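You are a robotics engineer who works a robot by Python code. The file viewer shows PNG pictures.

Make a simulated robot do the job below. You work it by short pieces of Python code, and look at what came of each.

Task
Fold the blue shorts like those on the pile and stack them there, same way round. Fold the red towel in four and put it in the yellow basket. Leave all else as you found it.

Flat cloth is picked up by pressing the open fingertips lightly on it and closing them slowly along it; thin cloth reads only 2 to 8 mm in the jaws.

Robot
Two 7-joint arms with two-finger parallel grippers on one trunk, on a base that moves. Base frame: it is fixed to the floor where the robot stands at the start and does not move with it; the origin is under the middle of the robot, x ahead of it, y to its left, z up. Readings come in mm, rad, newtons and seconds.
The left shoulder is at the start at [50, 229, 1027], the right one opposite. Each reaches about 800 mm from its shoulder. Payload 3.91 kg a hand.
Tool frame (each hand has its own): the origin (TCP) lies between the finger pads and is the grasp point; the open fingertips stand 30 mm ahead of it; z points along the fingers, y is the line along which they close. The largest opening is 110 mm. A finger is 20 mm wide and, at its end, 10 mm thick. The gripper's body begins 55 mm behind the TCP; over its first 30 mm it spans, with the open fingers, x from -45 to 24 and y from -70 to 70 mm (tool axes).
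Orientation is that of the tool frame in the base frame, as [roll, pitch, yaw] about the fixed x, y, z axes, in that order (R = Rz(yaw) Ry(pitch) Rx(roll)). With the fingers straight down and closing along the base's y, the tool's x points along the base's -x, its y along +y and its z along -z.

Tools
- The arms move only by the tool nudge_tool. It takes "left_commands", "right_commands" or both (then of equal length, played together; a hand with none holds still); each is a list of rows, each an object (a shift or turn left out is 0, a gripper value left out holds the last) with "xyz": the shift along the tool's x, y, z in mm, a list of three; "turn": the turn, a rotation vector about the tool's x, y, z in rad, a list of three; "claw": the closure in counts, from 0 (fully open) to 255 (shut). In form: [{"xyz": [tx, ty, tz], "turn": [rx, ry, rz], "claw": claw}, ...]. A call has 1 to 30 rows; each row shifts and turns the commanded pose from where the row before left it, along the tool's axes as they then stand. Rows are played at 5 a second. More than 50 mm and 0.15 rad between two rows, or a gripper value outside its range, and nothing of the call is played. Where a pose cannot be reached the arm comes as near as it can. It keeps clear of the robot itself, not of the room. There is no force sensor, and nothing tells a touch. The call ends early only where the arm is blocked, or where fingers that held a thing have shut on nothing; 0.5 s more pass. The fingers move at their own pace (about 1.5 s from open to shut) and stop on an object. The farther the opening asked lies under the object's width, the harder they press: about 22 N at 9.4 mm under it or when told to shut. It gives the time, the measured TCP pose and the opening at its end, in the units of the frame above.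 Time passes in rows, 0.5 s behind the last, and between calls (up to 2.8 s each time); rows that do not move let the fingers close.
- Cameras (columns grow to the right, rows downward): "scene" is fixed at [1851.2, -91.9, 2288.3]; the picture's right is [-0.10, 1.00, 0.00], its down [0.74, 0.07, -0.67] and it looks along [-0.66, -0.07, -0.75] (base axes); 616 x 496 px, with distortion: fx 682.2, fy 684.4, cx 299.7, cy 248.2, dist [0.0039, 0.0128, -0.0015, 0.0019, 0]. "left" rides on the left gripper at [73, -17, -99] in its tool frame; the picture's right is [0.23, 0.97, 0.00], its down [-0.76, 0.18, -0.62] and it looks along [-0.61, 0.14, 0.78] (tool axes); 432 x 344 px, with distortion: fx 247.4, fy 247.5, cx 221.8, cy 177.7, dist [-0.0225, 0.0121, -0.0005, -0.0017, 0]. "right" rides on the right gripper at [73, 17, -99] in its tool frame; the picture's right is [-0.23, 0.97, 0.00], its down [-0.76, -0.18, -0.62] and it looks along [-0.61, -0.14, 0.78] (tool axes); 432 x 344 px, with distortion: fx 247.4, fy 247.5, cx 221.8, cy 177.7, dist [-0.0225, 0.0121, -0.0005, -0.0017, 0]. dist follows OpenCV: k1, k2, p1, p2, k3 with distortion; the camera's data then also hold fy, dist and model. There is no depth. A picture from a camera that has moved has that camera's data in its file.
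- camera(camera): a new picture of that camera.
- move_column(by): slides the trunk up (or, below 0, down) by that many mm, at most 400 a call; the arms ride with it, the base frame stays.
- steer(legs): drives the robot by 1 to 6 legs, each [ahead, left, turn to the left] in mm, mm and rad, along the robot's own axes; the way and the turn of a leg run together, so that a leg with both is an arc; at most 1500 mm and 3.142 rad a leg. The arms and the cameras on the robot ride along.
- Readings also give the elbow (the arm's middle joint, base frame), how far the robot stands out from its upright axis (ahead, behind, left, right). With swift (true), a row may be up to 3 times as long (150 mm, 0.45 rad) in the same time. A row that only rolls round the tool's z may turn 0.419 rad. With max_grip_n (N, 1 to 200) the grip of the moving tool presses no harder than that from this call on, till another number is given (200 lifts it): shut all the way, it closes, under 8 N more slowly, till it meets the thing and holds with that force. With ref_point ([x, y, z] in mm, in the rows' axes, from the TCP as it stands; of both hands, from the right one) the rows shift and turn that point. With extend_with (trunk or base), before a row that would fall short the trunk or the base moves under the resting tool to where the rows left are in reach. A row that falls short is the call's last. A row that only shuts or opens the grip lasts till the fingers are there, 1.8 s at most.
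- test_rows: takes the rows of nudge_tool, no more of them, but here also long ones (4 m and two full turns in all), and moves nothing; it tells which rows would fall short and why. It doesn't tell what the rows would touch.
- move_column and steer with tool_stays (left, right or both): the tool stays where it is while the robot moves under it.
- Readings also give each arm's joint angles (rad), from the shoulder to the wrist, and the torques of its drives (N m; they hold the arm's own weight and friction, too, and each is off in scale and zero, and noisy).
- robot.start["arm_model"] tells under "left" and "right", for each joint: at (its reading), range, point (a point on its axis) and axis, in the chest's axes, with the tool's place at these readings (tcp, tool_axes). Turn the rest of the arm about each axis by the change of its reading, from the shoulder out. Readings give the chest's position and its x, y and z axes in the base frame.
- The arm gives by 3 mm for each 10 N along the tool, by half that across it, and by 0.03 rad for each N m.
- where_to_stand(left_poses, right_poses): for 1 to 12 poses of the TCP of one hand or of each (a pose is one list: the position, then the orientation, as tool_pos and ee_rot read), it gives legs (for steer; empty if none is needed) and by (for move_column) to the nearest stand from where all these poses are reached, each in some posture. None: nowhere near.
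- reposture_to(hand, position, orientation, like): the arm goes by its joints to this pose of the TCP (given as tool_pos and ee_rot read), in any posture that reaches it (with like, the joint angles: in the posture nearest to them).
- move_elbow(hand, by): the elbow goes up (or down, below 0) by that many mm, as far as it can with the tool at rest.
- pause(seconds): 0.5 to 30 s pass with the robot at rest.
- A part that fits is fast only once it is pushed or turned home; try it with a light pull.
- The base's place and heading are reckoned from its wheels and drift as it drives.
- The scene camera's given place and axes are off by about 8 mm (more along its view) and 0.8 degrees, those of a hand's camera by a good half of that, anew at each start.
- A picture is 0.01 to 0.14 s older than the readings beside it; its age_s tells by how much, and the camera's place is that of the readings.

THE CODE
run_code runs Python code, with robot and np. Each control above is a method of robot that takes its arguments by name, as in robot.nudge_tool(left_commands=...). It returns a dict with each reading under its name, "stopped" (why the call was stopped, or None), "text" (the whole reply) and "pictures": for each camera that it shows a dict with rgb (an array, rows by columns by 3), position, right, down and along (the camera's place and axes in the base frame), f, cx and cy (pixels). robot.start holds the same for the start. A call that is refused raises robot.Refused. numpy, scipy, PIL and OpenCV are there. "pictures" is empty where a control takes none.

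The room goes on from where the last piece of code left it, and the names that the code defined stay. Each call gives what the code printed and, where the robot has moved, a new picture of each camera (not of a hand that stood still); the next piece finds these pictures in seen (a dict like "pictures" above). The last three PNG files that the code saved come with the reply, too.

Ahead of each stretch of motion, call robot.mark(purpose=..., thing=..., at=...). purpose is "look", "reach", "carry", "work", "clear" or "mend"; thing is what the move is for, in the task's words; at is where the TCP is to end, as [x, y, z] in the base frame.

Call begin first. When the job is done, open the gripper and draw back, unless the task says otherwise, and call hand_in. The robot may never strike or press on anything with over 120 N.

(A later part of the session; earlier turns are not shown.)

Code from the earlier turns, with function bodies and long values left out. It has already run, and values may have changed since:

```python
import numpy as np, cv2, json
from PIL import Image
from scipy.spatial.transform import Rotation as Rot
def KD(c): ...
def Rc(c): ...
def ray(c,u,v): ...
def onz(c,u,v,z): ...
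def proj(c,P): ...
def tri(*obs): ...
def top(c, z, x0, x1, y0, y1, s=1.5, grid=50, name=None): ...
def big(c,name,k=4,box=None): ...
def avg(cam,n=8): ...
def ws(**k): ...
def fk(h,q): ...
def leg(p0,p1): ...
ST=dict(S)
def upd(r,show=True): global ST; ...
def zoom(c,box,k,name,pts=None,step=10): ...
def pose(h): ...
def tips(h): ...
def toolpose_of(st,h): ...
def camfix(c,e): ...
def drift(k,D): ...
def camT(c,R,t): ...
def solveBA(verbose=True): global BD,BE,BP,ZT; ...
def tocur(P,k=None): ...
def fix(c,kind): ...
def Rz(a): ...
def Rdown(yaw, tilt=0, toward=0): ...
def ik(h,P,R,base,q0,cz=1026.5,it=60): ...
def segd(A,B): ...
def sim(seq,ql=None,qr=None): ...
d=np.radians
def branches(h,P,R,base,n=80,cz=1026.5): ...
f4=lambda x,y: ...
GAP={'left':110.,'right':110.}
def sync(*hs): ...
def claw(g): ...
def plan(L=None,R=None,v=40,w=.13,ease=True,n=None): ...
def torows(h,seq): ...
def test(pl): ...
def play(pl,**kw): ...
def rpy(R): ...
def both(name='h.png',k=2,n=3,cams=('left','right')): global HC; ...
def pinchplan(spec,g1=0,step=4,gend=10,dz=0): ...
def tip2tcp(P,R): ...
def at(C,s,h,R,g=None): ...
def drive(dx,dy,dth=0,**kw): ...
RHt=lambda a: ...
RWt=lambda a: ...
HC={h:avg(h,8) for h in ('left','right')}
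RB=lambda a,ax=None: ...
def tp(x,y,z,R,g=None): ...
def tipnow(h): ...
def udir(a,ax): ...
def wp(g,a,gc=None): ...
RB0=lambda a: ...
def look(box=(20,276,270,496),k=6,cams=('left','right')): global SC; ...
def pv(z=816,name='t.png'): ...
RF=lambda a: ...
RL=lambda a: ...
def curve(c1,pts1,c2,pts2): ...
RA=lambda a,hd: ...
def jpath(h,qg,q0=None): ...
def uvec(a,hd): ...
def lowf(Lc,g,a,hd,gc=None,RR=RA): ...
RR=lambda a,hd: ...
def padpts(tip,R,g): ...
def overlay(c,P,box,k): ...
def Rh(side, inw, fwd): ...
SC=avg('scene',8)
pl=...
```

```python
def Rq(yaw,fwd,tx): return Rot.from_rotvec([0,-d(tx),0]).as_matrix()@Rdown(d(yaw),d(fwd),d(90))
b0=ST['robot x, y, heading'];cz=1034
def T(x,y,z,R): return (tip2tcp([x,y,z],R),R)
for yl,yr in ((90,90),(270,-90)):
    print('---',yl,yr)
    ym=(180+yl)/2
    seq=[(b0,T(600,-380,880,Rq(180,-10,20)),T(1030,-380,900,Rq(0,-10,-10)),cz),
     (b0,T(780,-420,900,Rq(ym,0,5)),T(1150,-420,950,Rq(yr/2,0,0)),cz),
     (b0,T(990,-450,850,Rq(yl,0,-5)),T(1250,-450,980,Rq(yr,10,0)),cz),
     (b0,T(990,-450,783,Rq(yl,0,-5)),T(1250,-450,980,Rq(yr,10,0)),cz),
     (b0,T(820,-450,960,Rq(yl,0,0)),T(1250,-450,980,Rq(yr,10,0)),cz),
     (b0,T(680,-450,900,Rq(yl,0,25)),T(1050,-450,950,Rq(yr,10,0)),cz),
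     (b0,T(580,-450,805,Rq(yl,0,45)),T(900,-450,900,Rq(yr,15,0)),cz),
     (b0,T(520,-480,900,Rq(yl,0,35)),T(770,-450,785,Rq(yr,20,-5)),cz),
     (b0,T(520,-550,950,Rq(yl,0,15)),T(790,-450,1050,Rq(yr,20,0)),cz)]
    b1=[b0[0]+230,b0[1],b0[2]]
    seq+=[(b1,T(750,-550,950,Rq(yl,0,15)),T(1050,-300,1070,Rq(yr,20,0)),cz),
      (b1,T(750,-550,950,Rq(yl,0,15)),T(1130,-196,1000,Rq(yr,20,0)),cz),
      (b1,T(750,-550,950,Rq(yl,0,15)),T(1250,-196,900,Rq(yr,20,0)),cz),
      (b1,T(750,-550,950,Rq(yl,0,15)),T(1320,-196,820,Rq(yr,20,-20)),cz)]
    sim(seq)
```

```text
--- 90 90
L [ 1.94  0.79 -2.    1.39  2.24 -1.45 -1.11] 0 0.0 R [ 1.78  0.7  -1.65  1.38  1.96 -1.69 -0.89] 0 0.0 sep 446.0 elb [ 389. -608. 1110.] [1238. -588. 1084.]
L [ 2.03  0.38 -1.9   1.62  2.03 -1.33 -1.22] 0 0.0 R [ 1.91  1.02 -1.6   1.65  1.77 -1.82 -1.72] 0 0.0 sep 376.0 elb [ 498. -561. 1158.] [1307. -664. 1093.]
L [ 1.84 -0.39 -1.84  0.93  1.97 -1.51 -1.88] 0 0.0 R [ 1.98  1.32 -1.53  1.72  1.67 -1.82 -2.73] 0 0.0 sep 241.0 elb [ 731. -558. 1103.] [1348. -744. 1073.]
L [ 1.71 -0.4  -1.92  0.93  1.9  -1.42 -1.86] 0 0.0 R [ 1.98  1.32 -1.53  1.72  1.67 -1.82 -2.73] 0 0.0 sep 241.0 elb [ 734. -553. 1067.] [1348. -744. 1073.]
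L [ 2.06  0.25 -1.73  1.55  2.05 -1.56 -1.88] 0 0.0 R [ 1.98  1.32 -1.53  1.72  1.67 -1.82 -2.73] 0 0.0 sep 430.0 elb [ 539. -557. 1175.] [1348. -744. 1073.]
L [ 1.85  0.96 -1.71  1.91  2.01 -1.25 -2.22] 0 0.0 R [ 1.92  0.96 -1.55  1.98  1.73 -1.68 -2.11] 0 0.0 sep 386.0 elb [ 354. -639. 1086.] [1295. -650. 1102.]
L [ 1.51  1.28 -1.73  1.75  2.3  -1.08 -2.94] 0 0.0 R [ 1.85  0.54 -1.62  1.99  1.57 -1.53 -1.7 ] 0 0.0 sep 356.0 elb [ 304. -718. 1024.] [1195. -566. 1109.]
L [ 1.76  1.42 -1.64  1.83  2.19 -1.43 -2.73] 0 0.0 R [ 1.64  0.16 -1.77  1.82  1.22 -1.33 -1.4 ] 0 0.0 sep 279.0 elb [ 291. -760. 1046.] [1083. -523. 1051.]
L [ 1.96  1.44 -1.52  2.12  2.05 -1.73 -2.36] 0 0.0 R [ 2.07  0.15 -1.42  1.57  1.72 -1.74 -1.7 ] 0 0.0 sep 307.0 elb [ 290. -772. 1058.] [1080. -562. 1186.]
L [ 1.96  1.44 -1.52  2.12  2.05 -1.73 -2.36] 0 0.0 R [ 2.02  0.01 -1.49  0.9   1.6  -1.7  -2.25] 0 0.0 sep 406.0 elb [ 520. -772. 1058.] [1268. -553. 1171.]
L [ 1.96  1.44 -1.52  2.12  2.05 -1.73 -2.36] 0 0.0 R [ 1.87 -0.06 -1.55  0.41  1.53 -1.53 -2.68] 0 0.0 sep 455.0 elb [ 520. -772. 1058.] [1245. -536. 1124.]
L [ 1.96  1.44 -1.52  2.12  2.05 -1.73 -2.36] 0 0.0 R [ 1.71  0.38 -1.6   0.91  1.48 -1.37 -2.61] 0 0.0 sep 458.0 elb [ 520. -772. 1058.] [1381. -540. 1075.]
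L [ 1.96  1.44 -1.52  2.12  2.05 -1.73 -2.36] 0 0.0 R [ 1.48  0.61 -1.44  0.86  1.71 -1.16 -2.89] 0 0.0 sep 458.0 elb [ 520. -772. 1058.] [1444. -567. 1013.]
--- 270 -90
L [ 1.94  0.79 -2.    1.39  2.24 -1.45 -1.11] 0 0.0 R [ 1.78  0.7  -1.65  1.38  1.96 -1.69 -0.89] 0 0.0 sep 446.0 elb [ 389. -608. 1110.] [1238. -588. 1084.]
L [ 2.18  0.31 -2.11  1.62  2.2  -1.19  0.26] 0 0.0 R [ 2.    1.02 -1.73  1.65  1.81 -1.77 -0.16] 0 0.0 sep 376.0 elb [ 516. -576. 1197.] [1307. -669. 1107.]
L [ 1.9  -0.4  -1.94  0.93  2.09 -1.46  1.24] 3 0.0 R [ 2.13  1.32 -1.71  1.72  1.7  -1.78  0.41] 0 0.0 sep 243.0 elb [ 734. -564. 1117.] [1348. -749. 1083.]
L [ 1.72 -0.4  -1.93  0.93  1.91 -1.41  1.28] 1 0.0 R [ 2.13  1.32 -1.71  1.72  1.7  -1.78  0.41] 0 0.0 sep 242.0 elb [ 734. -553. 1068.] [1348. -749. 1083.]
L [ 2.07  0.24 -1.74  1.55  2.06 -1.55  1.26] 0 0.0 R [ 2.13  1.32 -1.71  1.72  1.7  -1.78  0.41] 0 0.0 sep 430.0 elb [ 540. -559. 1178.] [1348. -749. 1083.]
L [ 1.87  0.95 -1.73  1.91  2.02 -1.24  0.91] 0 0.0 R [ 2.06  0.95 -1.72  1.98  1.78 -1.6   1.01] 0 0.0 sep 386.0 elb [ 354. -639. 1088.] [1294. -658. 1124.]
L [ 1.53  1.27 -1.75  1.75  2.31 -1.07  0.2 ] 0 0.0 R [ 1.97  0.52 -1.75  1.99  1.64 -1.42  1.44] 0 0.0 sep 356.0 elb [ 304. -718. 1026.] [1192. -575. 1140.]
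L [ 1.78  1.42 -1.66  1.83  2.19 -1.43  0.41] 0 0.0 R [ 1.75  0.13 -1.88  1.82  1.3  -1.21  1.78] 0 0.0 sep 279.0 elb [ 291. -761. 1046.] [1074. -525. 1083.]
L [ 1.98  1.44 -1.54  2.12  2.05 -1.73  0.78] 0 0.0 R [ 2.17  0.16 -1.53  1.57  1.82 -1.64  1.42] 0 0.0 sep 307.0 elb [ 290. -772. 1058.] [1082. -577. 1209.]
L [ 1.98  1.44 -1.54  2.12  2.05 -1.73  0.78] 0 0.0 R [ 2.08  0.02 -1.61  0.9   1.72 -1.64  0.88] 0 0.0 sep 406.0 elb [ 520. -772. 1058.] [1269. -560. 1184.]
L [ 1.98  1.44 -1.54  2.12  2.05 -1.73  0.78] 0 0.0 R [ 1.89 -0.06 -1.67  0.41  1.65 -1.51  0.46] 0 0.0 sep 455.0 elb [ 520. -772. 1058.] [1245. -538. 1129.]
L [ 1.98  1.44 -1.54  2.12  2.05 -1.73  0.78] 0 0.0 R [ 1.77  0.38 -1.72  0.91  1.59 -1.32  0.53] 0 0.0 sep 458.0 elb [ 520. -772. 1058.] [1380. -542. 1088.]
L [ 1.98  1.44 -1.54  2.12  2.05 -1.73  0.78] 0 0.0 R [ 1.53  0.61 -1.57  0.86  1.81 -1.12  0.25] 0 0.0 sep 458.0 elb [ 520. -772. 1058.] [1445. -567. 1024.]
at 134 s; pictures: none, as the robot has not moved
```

```python
yl,yr=270,-90;ym=225
for dx,cz,ln in ((130,1090,25),(150,1090,22),(110,1090,27)):
    print('---',dx,cz,ln);b1=[b0[0]+dx,b0[1],b0[2]]
    seq=[(b0,T(600,-380,880,Rq(180,-10,20)),T(1030,-380,900,Rq(0,-10,-10)),1034),
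     (b0,T(780,-420,900,Rq(ym,0,5)),T(1100,-420,950,Rq(yr/2,0,0)),1034),
     (b1,T(990,-450,783,Rq(yl,0,-5)),T(1250,-450,980,Rq(yr,10,0)),cz),
     (b1,T(820,-450,960,Rq(yl,0,0)),T(1250,-450,980,Rq(yr,10,0)),cz),
     (b1,T(580,-450,805,Rq(yl,0,45)),T(900,-450,900,Rq(yr,15,0)),cz),
     (b1,T(520,-480,900,Rq(yl,0,35)),T(770,-450,785,Rq(yr,ln,-5)),cz),
     (b1,T(520,-550,950,Rq(yl,0,15)),T(790,-420,1030,Rq(yr,ln,0)),cz),
     (b1,T(520,-550,950,Rq(yl,0,15)),T(1000,-250,1075,Rq(yr,ln,0)),cz),
      (b1,T(520,-550,950,Rq(yl,0,15)),T(1100,-196,1075,Rq(yr,ln,0)),cz),
      (b1,T(520,-550,950,Rq(yl,0,15)),T(1130,-196,1000,Rq(yr,ln,0)),cz),
      (b1,T(520,-550,950,Rq(yl,0,15)),T(1250,-196,900,Rq(yr,ln,0)),cz),
      (b1,T(520,-550,950,Rq(yl,0,15)),T(1320,-196,820,Rq(yr,ln,-15)),cz)]
    sim(seq)
```

```text
--- 130 1090 25
L [ 1.94  0.79 -2.    1.39  2.24 -1.45 -1.11] 0 0.0 R [ 1.78  0.7  -1.65  1.38  1.96 -1.69 -0.89] 0 0.0 sep 446.0 elb [ 389. -608. 1110.] [1238. -588. 1084.]
L [ 2.18  0.31 -2.11  1.62  2.2  -1.19  0.26] 0 0.0 R [ 2.    0.92 -1.72  1.69  1.85 -1.73 -0.03] 0 0.0 sep 326.0 elb [ 516. -576. 1197.] [1289. -648. 1116.]
L [ 1.97 -0.19 -2.38  1.46  2.2  -0.92  1.24] 0 0.0 R [ 2.04  1.15 -1.77  1.99  1.71 -1.58  0.83] 0 0.0 sep 241.0 elb [ 797. -545. 1193.] [1457. -701. 1152.]
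L [ 2.41  0.44 -2.36  1.84  2.27 -1.14  0.94] 0 0.0 R [ 2.04  1.15 -1.77  1.99  1.71 -1.58  0.83] 0 0.0 sep 430.0 elb [ 605. -627. 1294.] [1457. -701. 1152.]
L [ 1.86  1.23 -2.42  1.36  2.68 -1.19 -0.38] 0 0.0 R [ 1.85  0.1  -1.78  1.71  1.56 -1.36  1.61] 0 0.0 sep 356.0 elb [ 437. -711. 1109.] [1194. -532. 1171.]
L [ 2.32  1.44 -2.44  1.47  2.29 -1.48 -0.08] 0 0.0 R [ 1.62 -0.33 -1.97  1.36  1.23 -1.17  1.85] 0 0.0 sep 279.0 elb [ 419. -778. 1114.] [1066. -543. 1096.]
L [ 2.58  1.7  -2.25  1.9   1.83 -1.84  0.32] 0 0.0 R [ 2.02 -0.26 -1.61  1.21  1.6  -1.53  1.46] 0 0.0 sep 312.0 elb [ 415. -829. 1063.] [1086. -565. 1217.]
L [ 2.58  1.7  -2.25  1.9   1.83 -1.84  0.32] 0 0.0 R [ 1.97  0.16 -1.64  1.01  1.58 -1.48  0.85] 0 0.0 sep 458.0 elb [ 415. -829. 1063.] [1212. -546. 1209.]
L [ 2.58  1.7  -2.25  1.9   1.83 -1.84  0.32] 0 0.0 R [ 1.93  0.24 -1.64  0.79  1.58 -1.45  0.55] 0 0.0 sep 458.0 elb [ 415. -829. 1063.] [1238. -544. 1195.]
L [ 2.58  1.7  -2.25  1.9   1.83 -1.84  0.32] 0 0.0 R [ 1.82  0.38 -1.69  0.99  1.53 -1.32  0.62] 0 0.0 sep 458.0 elb [ 415. -829. 1063.] [1282. -546. 1162.]
L [ 2.58  1.7  -2.25  1.9   1.83 -1.84  0.32] 0 0.0 R [ 1.66  0.63 -1.72  1.06  1.5  -1.13  0.46] 0 0.0 sep 458.0 elb [ 415. -829. 1063.] [1351. -572. 1111.]
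L [ 2.58  1.7  -2.25  1.9   1.83 -1.84  0.32] 0 0.0 R [ 1.43  0.71 -1.56  0.78  1.81 -0.98  0.03] 0 0.0 sep 458.0 elb [ 415. -829. 1063.] [1370. -587. 1054.]
--- 150 1090 22
L [ 1.94  0.79 -2.    1.39  2.24 -1.45 -1.11] 0 0.0 R [ 1.78  0.7  -1.65  1.38  1.96 -1.69 -0.89] 0 0.0 sep 446.0 elb [ 389. -608. 1110.] [1238. -588. 1084.]
L [ 2.18  0.31 -2.11  1.62  2.2  -1.19  0.26] 0 0.0 R [ 2.    0.92 -1.72  1.69  1.85 -1.73 -0.03] 0 0.0 sep 326.0 elb [ 516. -576. 1197.] [1289. -648. 1116.]
L [ 1.98 -0.14 -2.39  1.52  2.17 -0.9   1.24] 0 0.0 R [ 2.04  1.1  -1.77  2.    1.72 -1.57  0.89] 0 0.0 sep 241.0 elb [ 802. -544. 1199.] [1470. -690. 1158.]
L [ 2.43  0.49 -2.39  1.86  2.25 -1.14  0.9 ] 0 0.0 R [ 2.04  1.1  -1.77  2.    1.72 -1.57  0.89] 0 0.0 sep 430.0 elb [ 611. -634. 1293.] [1470. -690. 1158.]
L [ 1.86  1.22 -2.45  1.29  2.71 -1.24 -0.43] 0 0.0 R [ 1.85  0.03 -1.78  1.65  1.57 -1.36  1.61] 0 0.0 sep 356.0 elb [ 458. -709. 1109.] [1194. -531. 1171.]
L [ 2.33  1.43 -2.48  1.39  2.31 -1.51 -0.15] 0 0.0 R [ 1.6  -0.39 -1.95  1.23  1.32 -1.16  1.76] 0 0.0 sep 279.0 elb [ 439. -775. 1117.] [1070. -550. 1091.]
L [ 2.61  1.72 -2.27  1.84  1.81 -1.87  0.26] 0 0.0 R [ 2.01 -0.34 -1.6   1.06  1.64 -1.55  1.39] 0 0.0 sep 312.0 elb [ 435. -831. 1058.] [1082. -571. 1210.]
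L [ 2.61  1.72 -2.27  1.84  1.81 -1.87  0.26] 0 0.0 R [ 1.96  0.06 -1.63  0.87  1.61 -1.53  0.8 ] 0 0.0 sep 458.0 elb [ 435. -831. 1058.] [1202. -543. 1207.]
L [ 2.61  1.72 -2.27  1.84  1.81 -1.87  0.26] 0 0.0 R [ 1.92  0.13 -1.64  0.62  1.61 -1.5   0.49] 0 0.0 sep 458.0 elb [ 435. -831. 1058.] [1223. -540. 1195.]
L [ 2.61  1.72 -2.27  1.84  1.81 -1.87  0.26] 0 0.0 R [ 1.82  0.3  -1.68  0.88  1.56 -1.38  0.58] 0 0.0 sep 458.0 elb [ 435. -831. 1058.] [1276. -538. 1162.]
L [ 2.61  1.72 -2.27  1.84  1.81 -1.87  0.26] 0 0.0 R [ 1.66  0.57 -1.71  1.    1.52 -1.19  0.45] 0 0.0 sep 458.0 elb [ 435. -831. 1058.] [1353. -561. 1112.]
L [ 2.61  1.72 -2.27  1.84  1.81 -1.87  0.26] 0 0.0 R [ 1.44  0.65 -1.56  0.74  1.8  -1.04  0.05] 0 0.0 sep 458.0 elb [ 435. -831. 1058.] [1377. -577. 1055.]
--- 110 1090 27
L [ 1.94  0.79 -2.    1.39  2.24 -1.45 -1.11] 0 0.0 R [ 1.78  0.7  -1.65  1.38  1.96 -1.69 -0.89] 0 0.0 sep 446.0 elb [ 389. -608. 1110.] [1238. -588. 1084.]
L [ 2.18  0.31 -2.11  1.62  2.2  -1.19  0.26] 0 0.0 R [ 2.    0.92 -1.72  1.69  1.85 -1.73 -0.03] 0 0.0 sep 326.0 elb [ 516. -576. 1197.] [1289. -648. 1116.]
L [ 1.95 -0.24 -2.36  1.39  2.22 -0.95  1.24] 0 0.0 R [ 2.04  1.19 -1.77  1.97  1.7  -1.6   0.77] 0 0.0 sep 241.0 elb [ 792. -547. 1187.] [1444. -713. 1147.]
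L [ 2.4   0.39 -2.33  1.82  2.28 -1.13  0.97] 0 0.0 R [ 2.04  1.19 -1.77  1.97  1.7  -1.6   0.77] 0 0.0 sep 430.0 elb [ 600. -620. 1295.] [1444. -713. 1147.]
L [ 1.86  1.23 -2.39  1.42  2.65 -1.14 -0.33] 0 0.0 R [ 1.85  0.16 -1.78  1.77  1.55 -1.36  1.6 ] 0 0.0 sep 356.0 elb [ 417. -712. 1109.] [1194. -533. 1171.]
L [ 2.3   1.45 -2.41  1.54  2.27 -1.45 -0.02] 0 0.0 R [ 1.63 -0.27 -1.98  1.46  1.16 -1.18  1.92] 0 0.0 sep 280.0 elb [ 398. -779. 1113.] [1063. -537. 1099.]
L [ 2.54  1.68 -2.23  1.95  1.86 -1.8   0.38] 0 0.0 R [ 2.03 -0.18 -1.62  1.33  1.57 -1.52  1.51] 0 0.0 sep 311.0 elb [ 394. -827. 1068.] [1088. -560. 1222.]
L [ 2.54  1.68 -2.23  1.95  1.86 -1.8   0.38] 0 0.0 R [ 1.97  0.23 -1.65  1.11  1.56 -1.45  0.88] 0 0.0 sep 458.0 elb [ 394. -827. 1068.] [1216. -549. 1209.]
L [ 2.54  1.68 -2.23  1.95  1.86 -1.8   0.38] 0 0.0 R [ 1.93  0.32 -1.65  0.88  1.56 -1.41  0.56] 0 0.0 sep 458.0 elb [ 394. -827. 1068.] [1242. -550. 1194.]
L [ 2.54  1.68 -2.23  1.95  1.86 -1.8   0.38] 0 0.0 R [ 1.83  0.45 -1.69  1.06  1.51 -1.29  0.62] 0 0.0 sep 458.0 elb [ 394. -827. 1068.] [1281. -553. 1161.]
L [ 2.54  1.68 -2.23  1.95  1.86 -1.8   0.38] 0 0.0 R [ 1.66  0.69 -1.73  1.09  1.48 -1.08  0.44] 0 0.0 sep 458.0 elb [ 394. -827. 1068.] [1345. -581. 1110.]
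L [ 2.54  1.68 -2.23  1.95  1.86 -1.8   0.38] 0 0.0 R [ 1.42  0.74 -1.56  0.77  1.83 -0.95 -0.02] 0 0.0 sep 458.0 elb [ 394. -827. 1068.] [1358. -593. 1053.]
at 134 s; pictures: none, as the robot has not moved
```

```python
RL=Rh('left',35,-28);RRr=Rh('right',15,-28)
robot.mark(purpose='clear',thing='red towel',at=[1010,-350,900])
p1={'left':[tp(577,-397,806,RL,14),tp(577,-398,810,RL,26),tp(577,-395,810,RL,26)],'right':[tp(996,-398,803,RRr,14),tp(996,-398,807,RRr,26),tp(996,-395,807,RRr,26)]}
p2={'left':[tp(577,-385,811,RL,26),tp(576,-372,814,RL,26),tp(575,-360,823,RL,28),tp(576,-355,845,Rh('left',33,-24),32),tp(582,-358,870,Rh('left',29,-19),38),tp(590,-364,885,Rh('left',26,-16),44)],
    'right':[tp(996,-385,808,RRr,26),tp(997,-372,811,RRr,26),tp(998,-360,821,RRr,28),tp(1000,-355,845,Rh('right',14,-24),32),tp(1006,-358,872,Rh('right',12,-19),38),tp(1014,-364,890,Rh('right',10,-16),44)]}
pl={h:p1[h]+p2[h] for h in p1}
r=test(pl)
if 'every row' in r['text']: r=play(pl)
look(box=(120,230,290,430),k=6)
```

```text
9 rows; test: every row is in reach
["left joints allow a turn about the tool's z of: [1.92, -4.363]", "right joints allow a turn about the tool's z of: [4.189, -2.094]"]
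left [ 577.9 -357.8  911.5] err [ 1.1 -1.2  0.6] [0.007 0.003 0.003] gap 44.0 q [1.84, 0.74, -1.916, 1.185, 2.334, -1.557, -1.126] tq [20.32, -0.99, 5.61, -1.19, 0.75, -0.3, -0.09]
right [1020.3 -355.8  919.3] err [1.1 0.1 0.9] [ 0.006  0.    -0.003] gap 43.7 q [1.737, 0.588, -1.653, 1.183, 1.997, -1.752, -0.913] tq [15.57, -0.85, 6.19, -0.75, 0.39, -0.21, -0.03]
t 136.5 chest [820.2, -880.2, 1035.6]
at 136 s; pictures: scene, right, left, h.png, z.png
```

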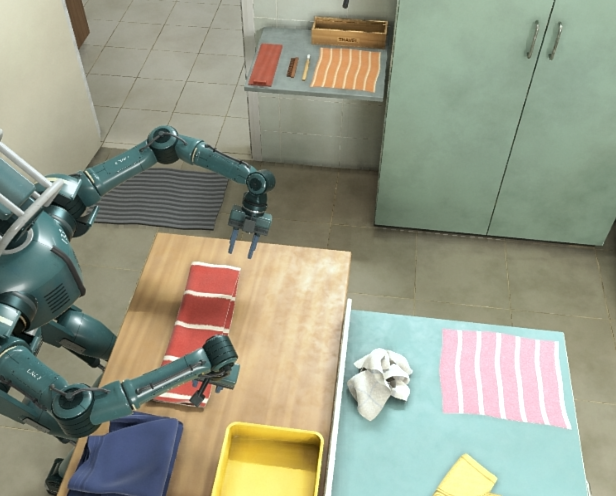

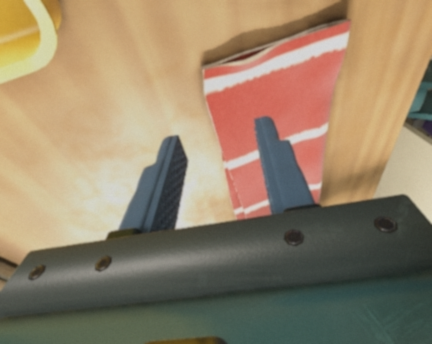

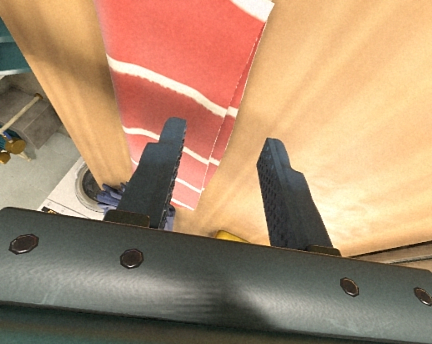

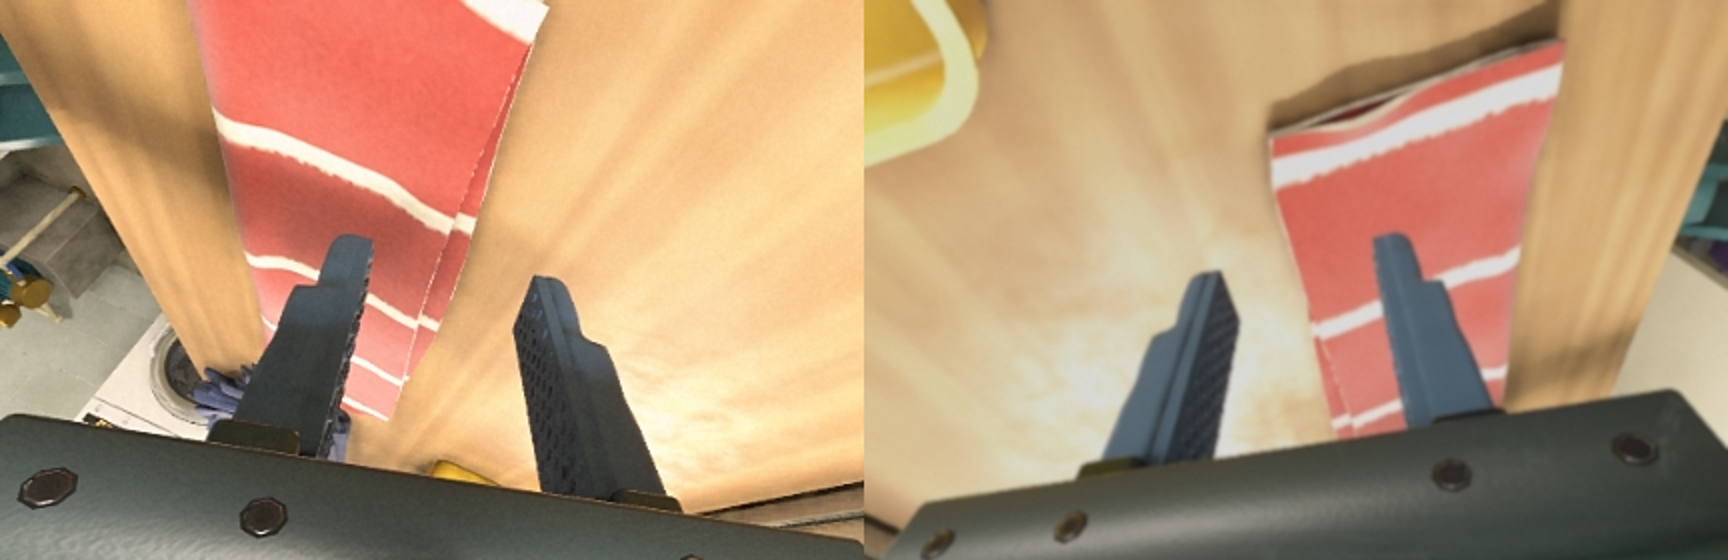

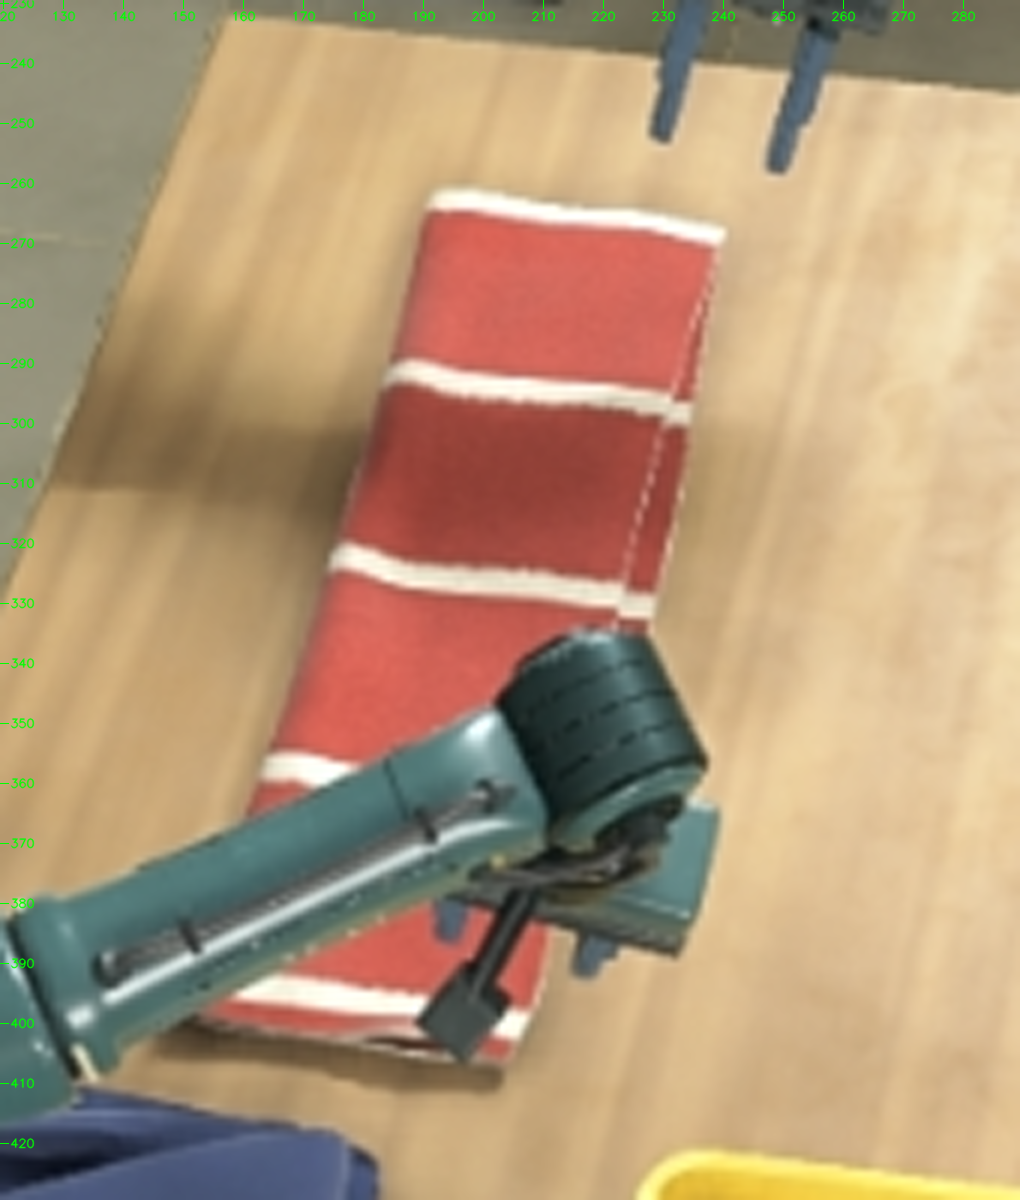

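```python
Lc=fix(HC['left'],'left');Rc_=fix(HC['right'],'right');Sc=fix(SC,'scene')
zoom(HC['right'],(180,0,380,120),7,'a.png')
o=[top(c,788,520,1080,-580,-320,2) for c in (Lc,Rc_,Sc)]
Image.fromarray(np.concatenate(o,1)).save('b.png')
F1={'left':Lc,'right':Rc_,'scene':Sc}
```

```text
at 136 s; pictures: a.png, b.png
```

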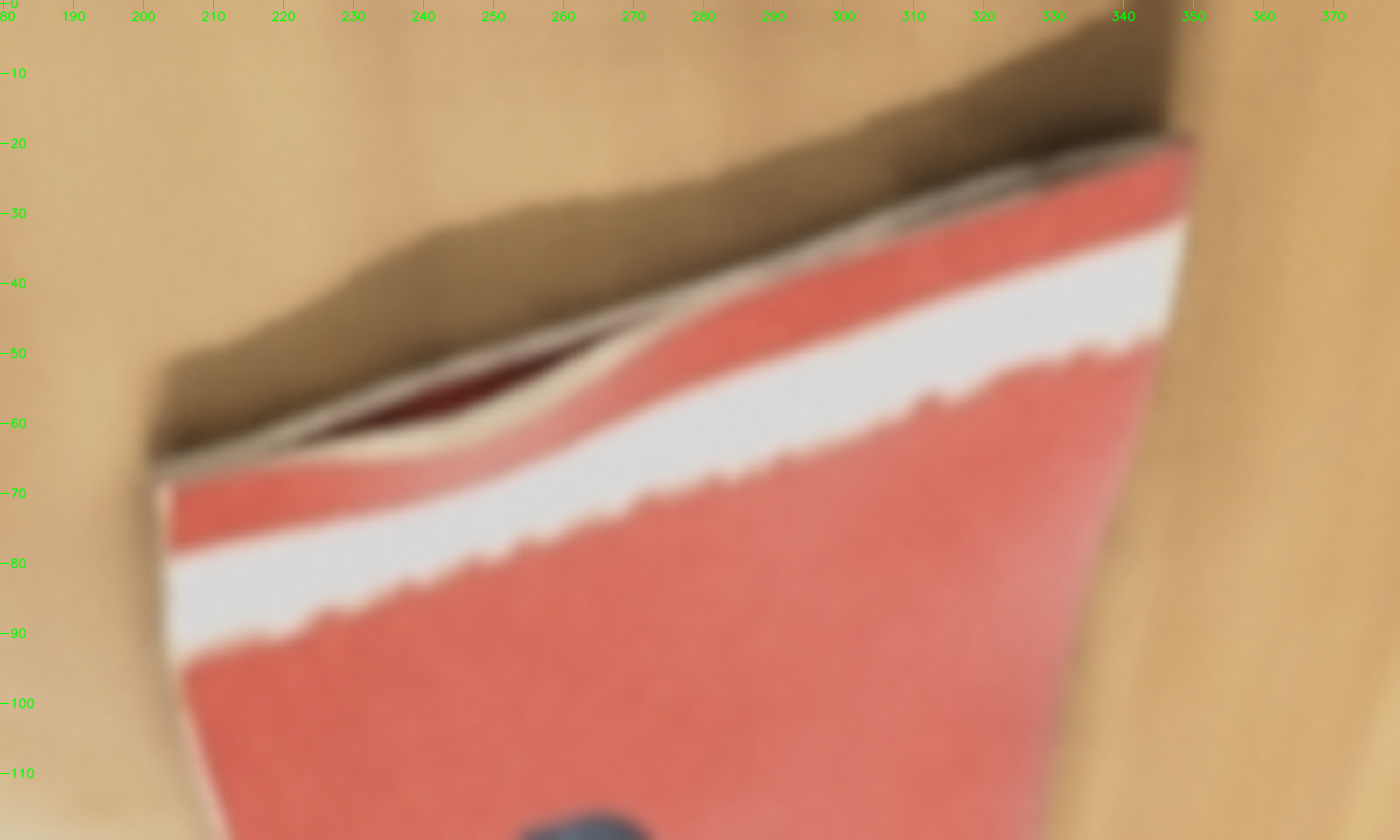

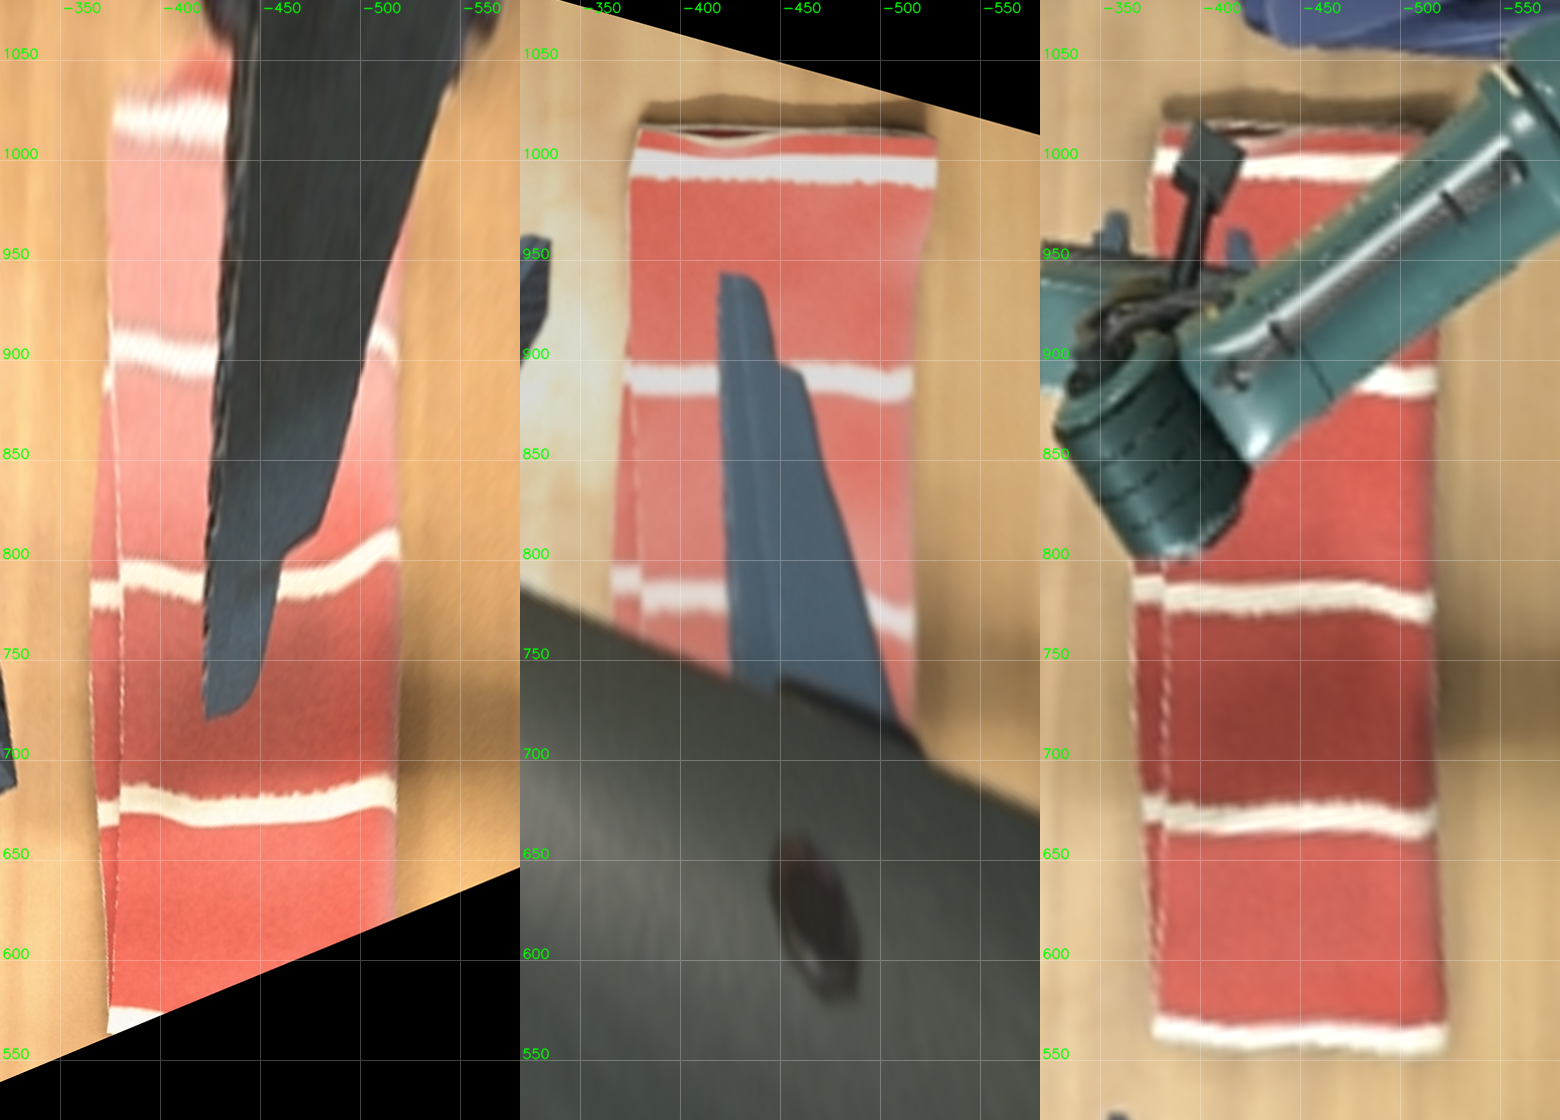

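```python
robot.mark(purpose='reach',thing='red towel',at=[990,-449,815])
r=drive(130,0)
look(box=(120,230,290,430),k=6)
```

```text
stopped: None t 138.5
left [705.4, -357.4, 911.5] [-2.84, 0.436, -3.005] gap 44.0
right [1147.3, -354.5, 918.7] [2.861, 0.167, -0.047] gap 43.7
base [946.3, -880.8, 1.571] chest [949.4, -879.3, 1035.8]
[]
at 138 s; pictures: scene, right, left, h.png, z.png
```

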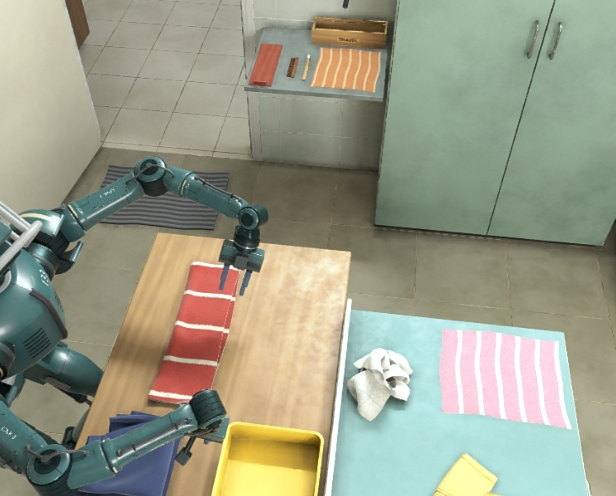

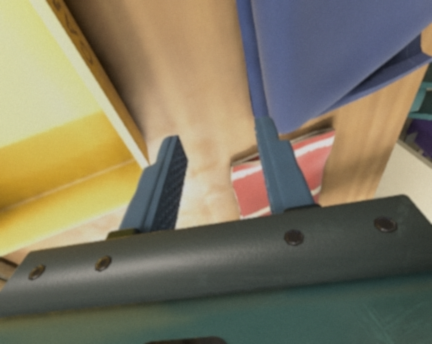

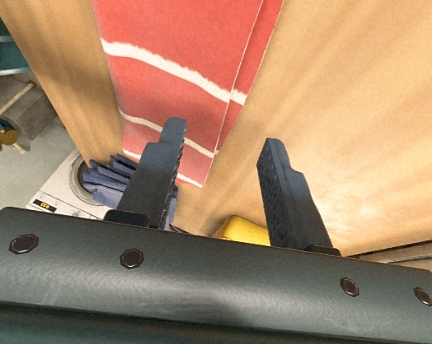

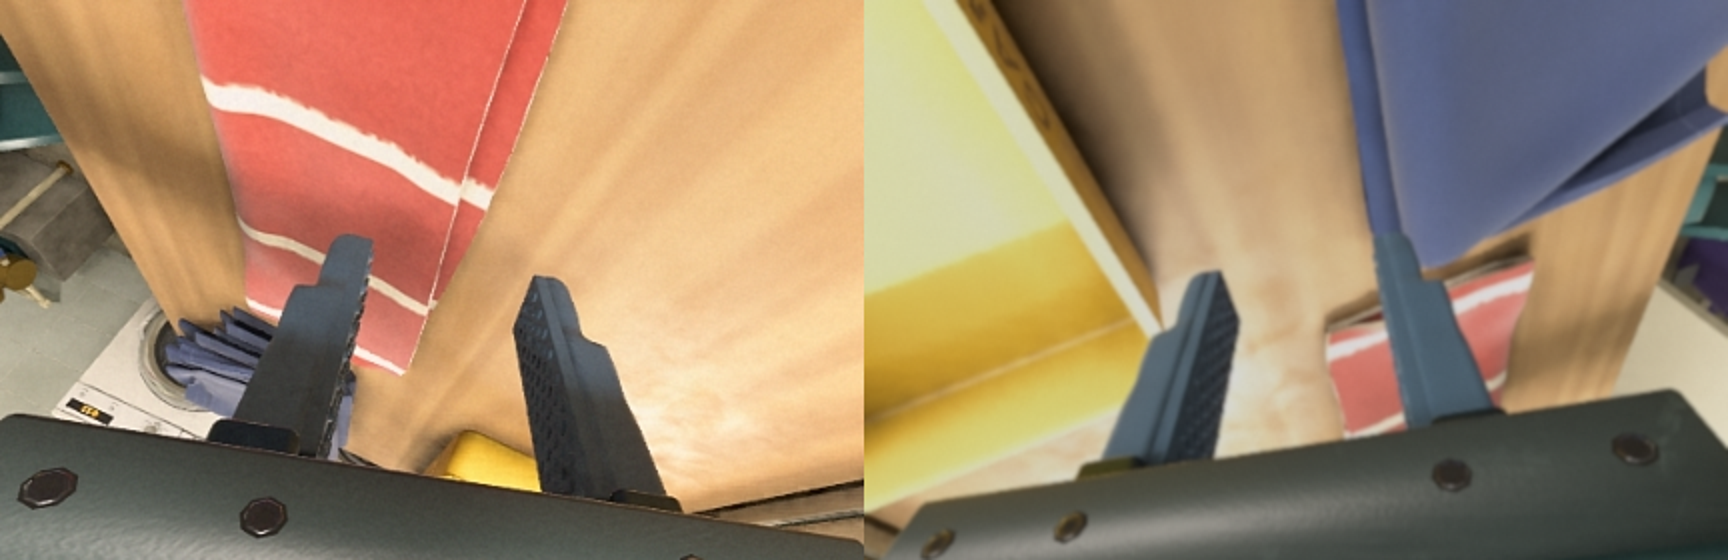

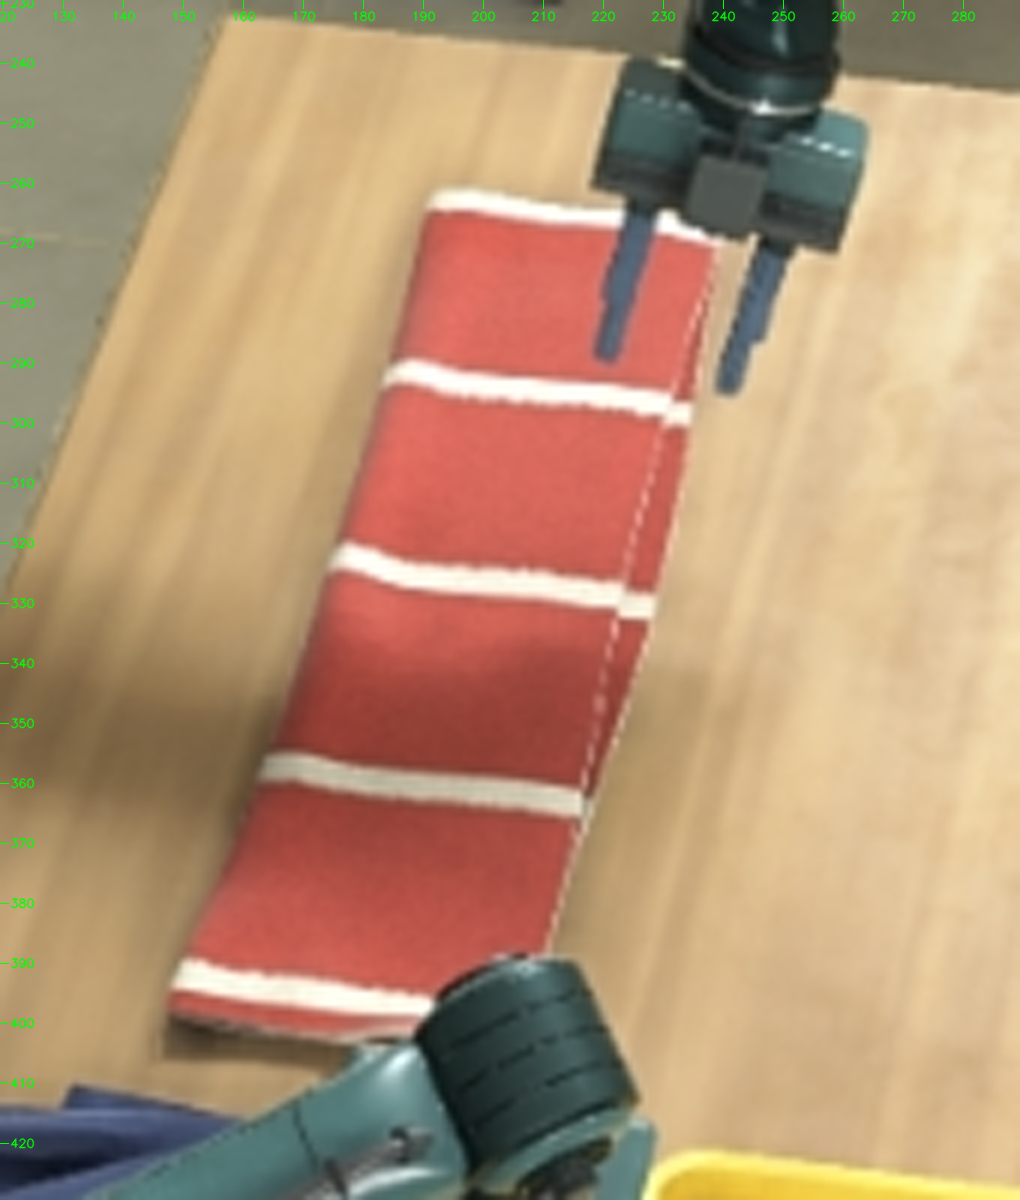

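```python
Lc=fix(HC['left'],'left');Rc_=fix(HC['right'],'right');Sc=fix(SC,'scene')
F2={'left':Lc,'right':Rc_,'scene':Sc}
o=[top(c,788,680,1130,-580,-280,1.7) for c in (Lc,Rc_,Sc)]
Image.fromarray(np.concatenate(o,1)).save('b.png')
zoom(HC['left'],(70,100,230,220),8,'a.png',pts=proj(Lc,[[1050,-422,781],[1050,-631,781],[1050,-422,850],[1050,-631,850],[1016,-378,790],[1016,-525,790]]))
for n in F1: print(n,F1[n]['position'].round(1),F2[n]['position'].round(1))
```

```text
left [ 475.2 -360.8  966.6] [ 602.7 -360.5  966.5]
right [1110.4 -349.2 1007.6] [1237.3 -347.3 1007.2]
scene [1824.2  -34.2 2292. ] [1824.2  -34.2 2292. ]
at 138 s; pictures: b.png, a.png
```

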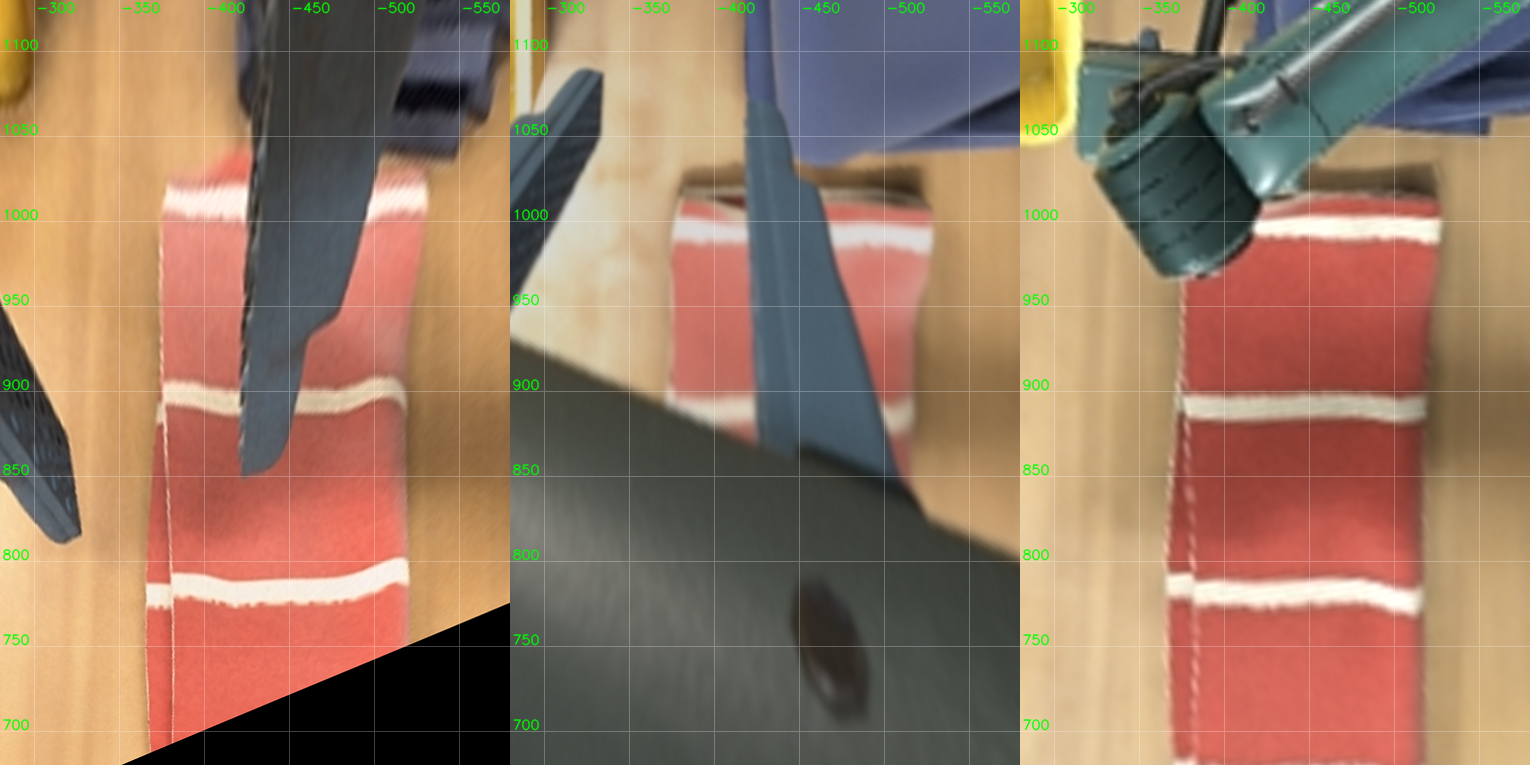

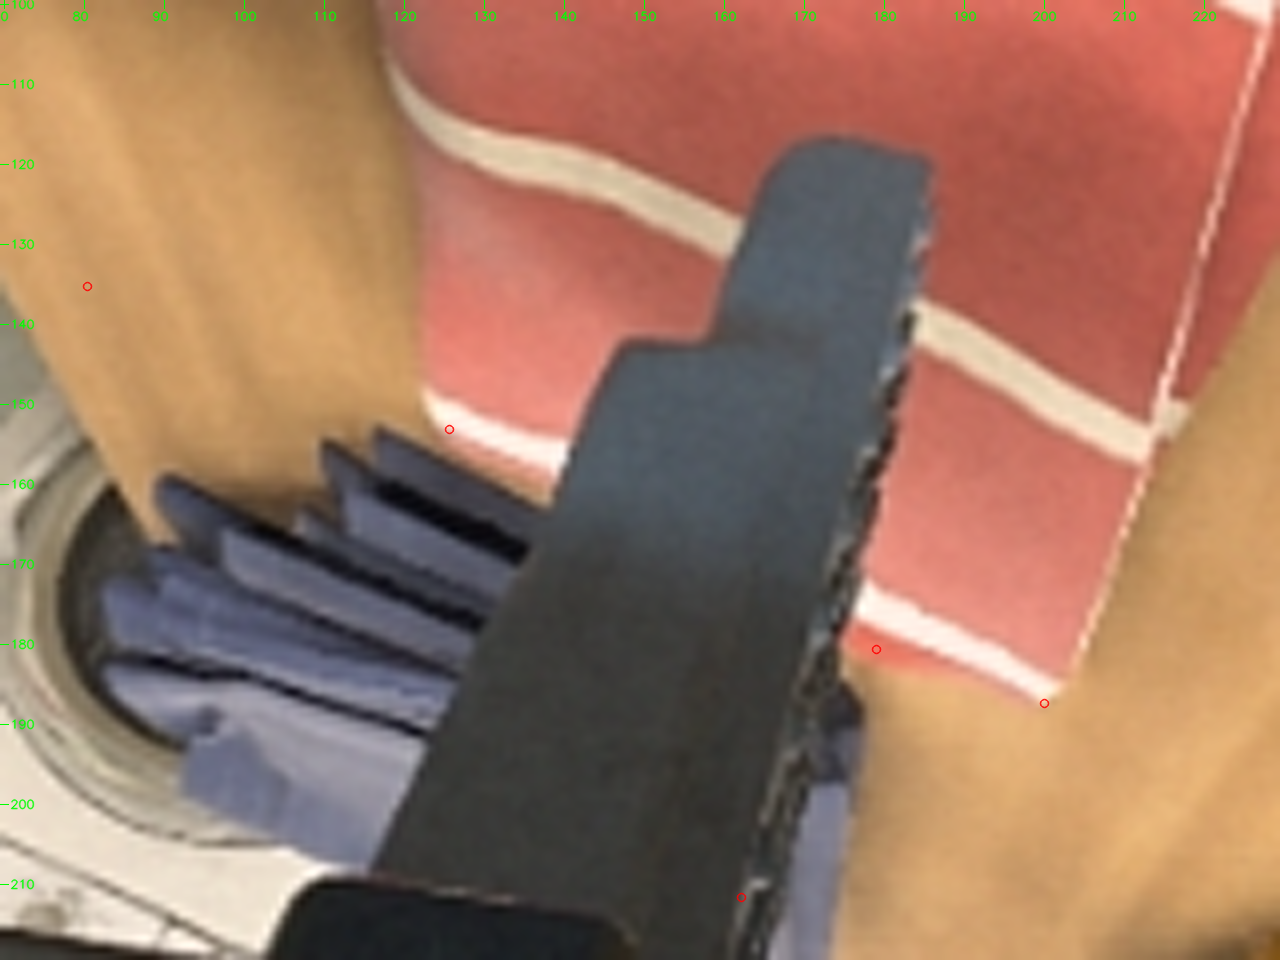

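```python
RG=Rq(270,0,-5)
pl=plan(L=[tp(860,-415,885,Rq(228,-3,6),50),tp(975,-447,860,Rq(265,0,-4),52),tp(995,-449,825,RG,52)],
        R=[tp(1200,-385,915,Rq(-25,-3,-5),50),tp(1240,-405,930,Rq(-52,8,0),56),tp(1245,-408,932,Rq(-58,10,0),58)],v=42)
r=test(pl)
robot.mark(purpose='reach',thing='red towel',at=[998,-449,811])
if 'every row' in r['text']: r=play(pl)
look(box=(120,290,290,470),k=6)
```

```text
14 rows; test: every row is in reach
["left joints allow a turn about the tool's z of: [4.363, -2.094]", "right joints allow a turn about the tool's z of: [2.793, -3.142]"]
left [ 998.1 -449.3  854.8] err [ 0.5 -0.3 -0.1] [ 0.002  0.    -0.001] gap 53.3 q [2.086, -0.103, -2.178, 1.461, 2.208, -1.152, 1.232] tq [18.74, 2.37, 3.58, -2.45, 0.25, -0.3, 0.02]
right [1244.5 -413.1  962.1] err [-0.5  0.1  0.6] [-0.001  0.002  0.001] gap 58.1 q [1.986, 1.058, -1.733, 1.826, 1.698, -1.588, 0.204] tq [10.39, -3.12, 6.41, -1.61, -0.04, 0.05, -0.02]
t 141.7 chest [949.6, -879.3, 1036.3]
at 142 s; pictures: scene, right, left, h.png, z.png
```

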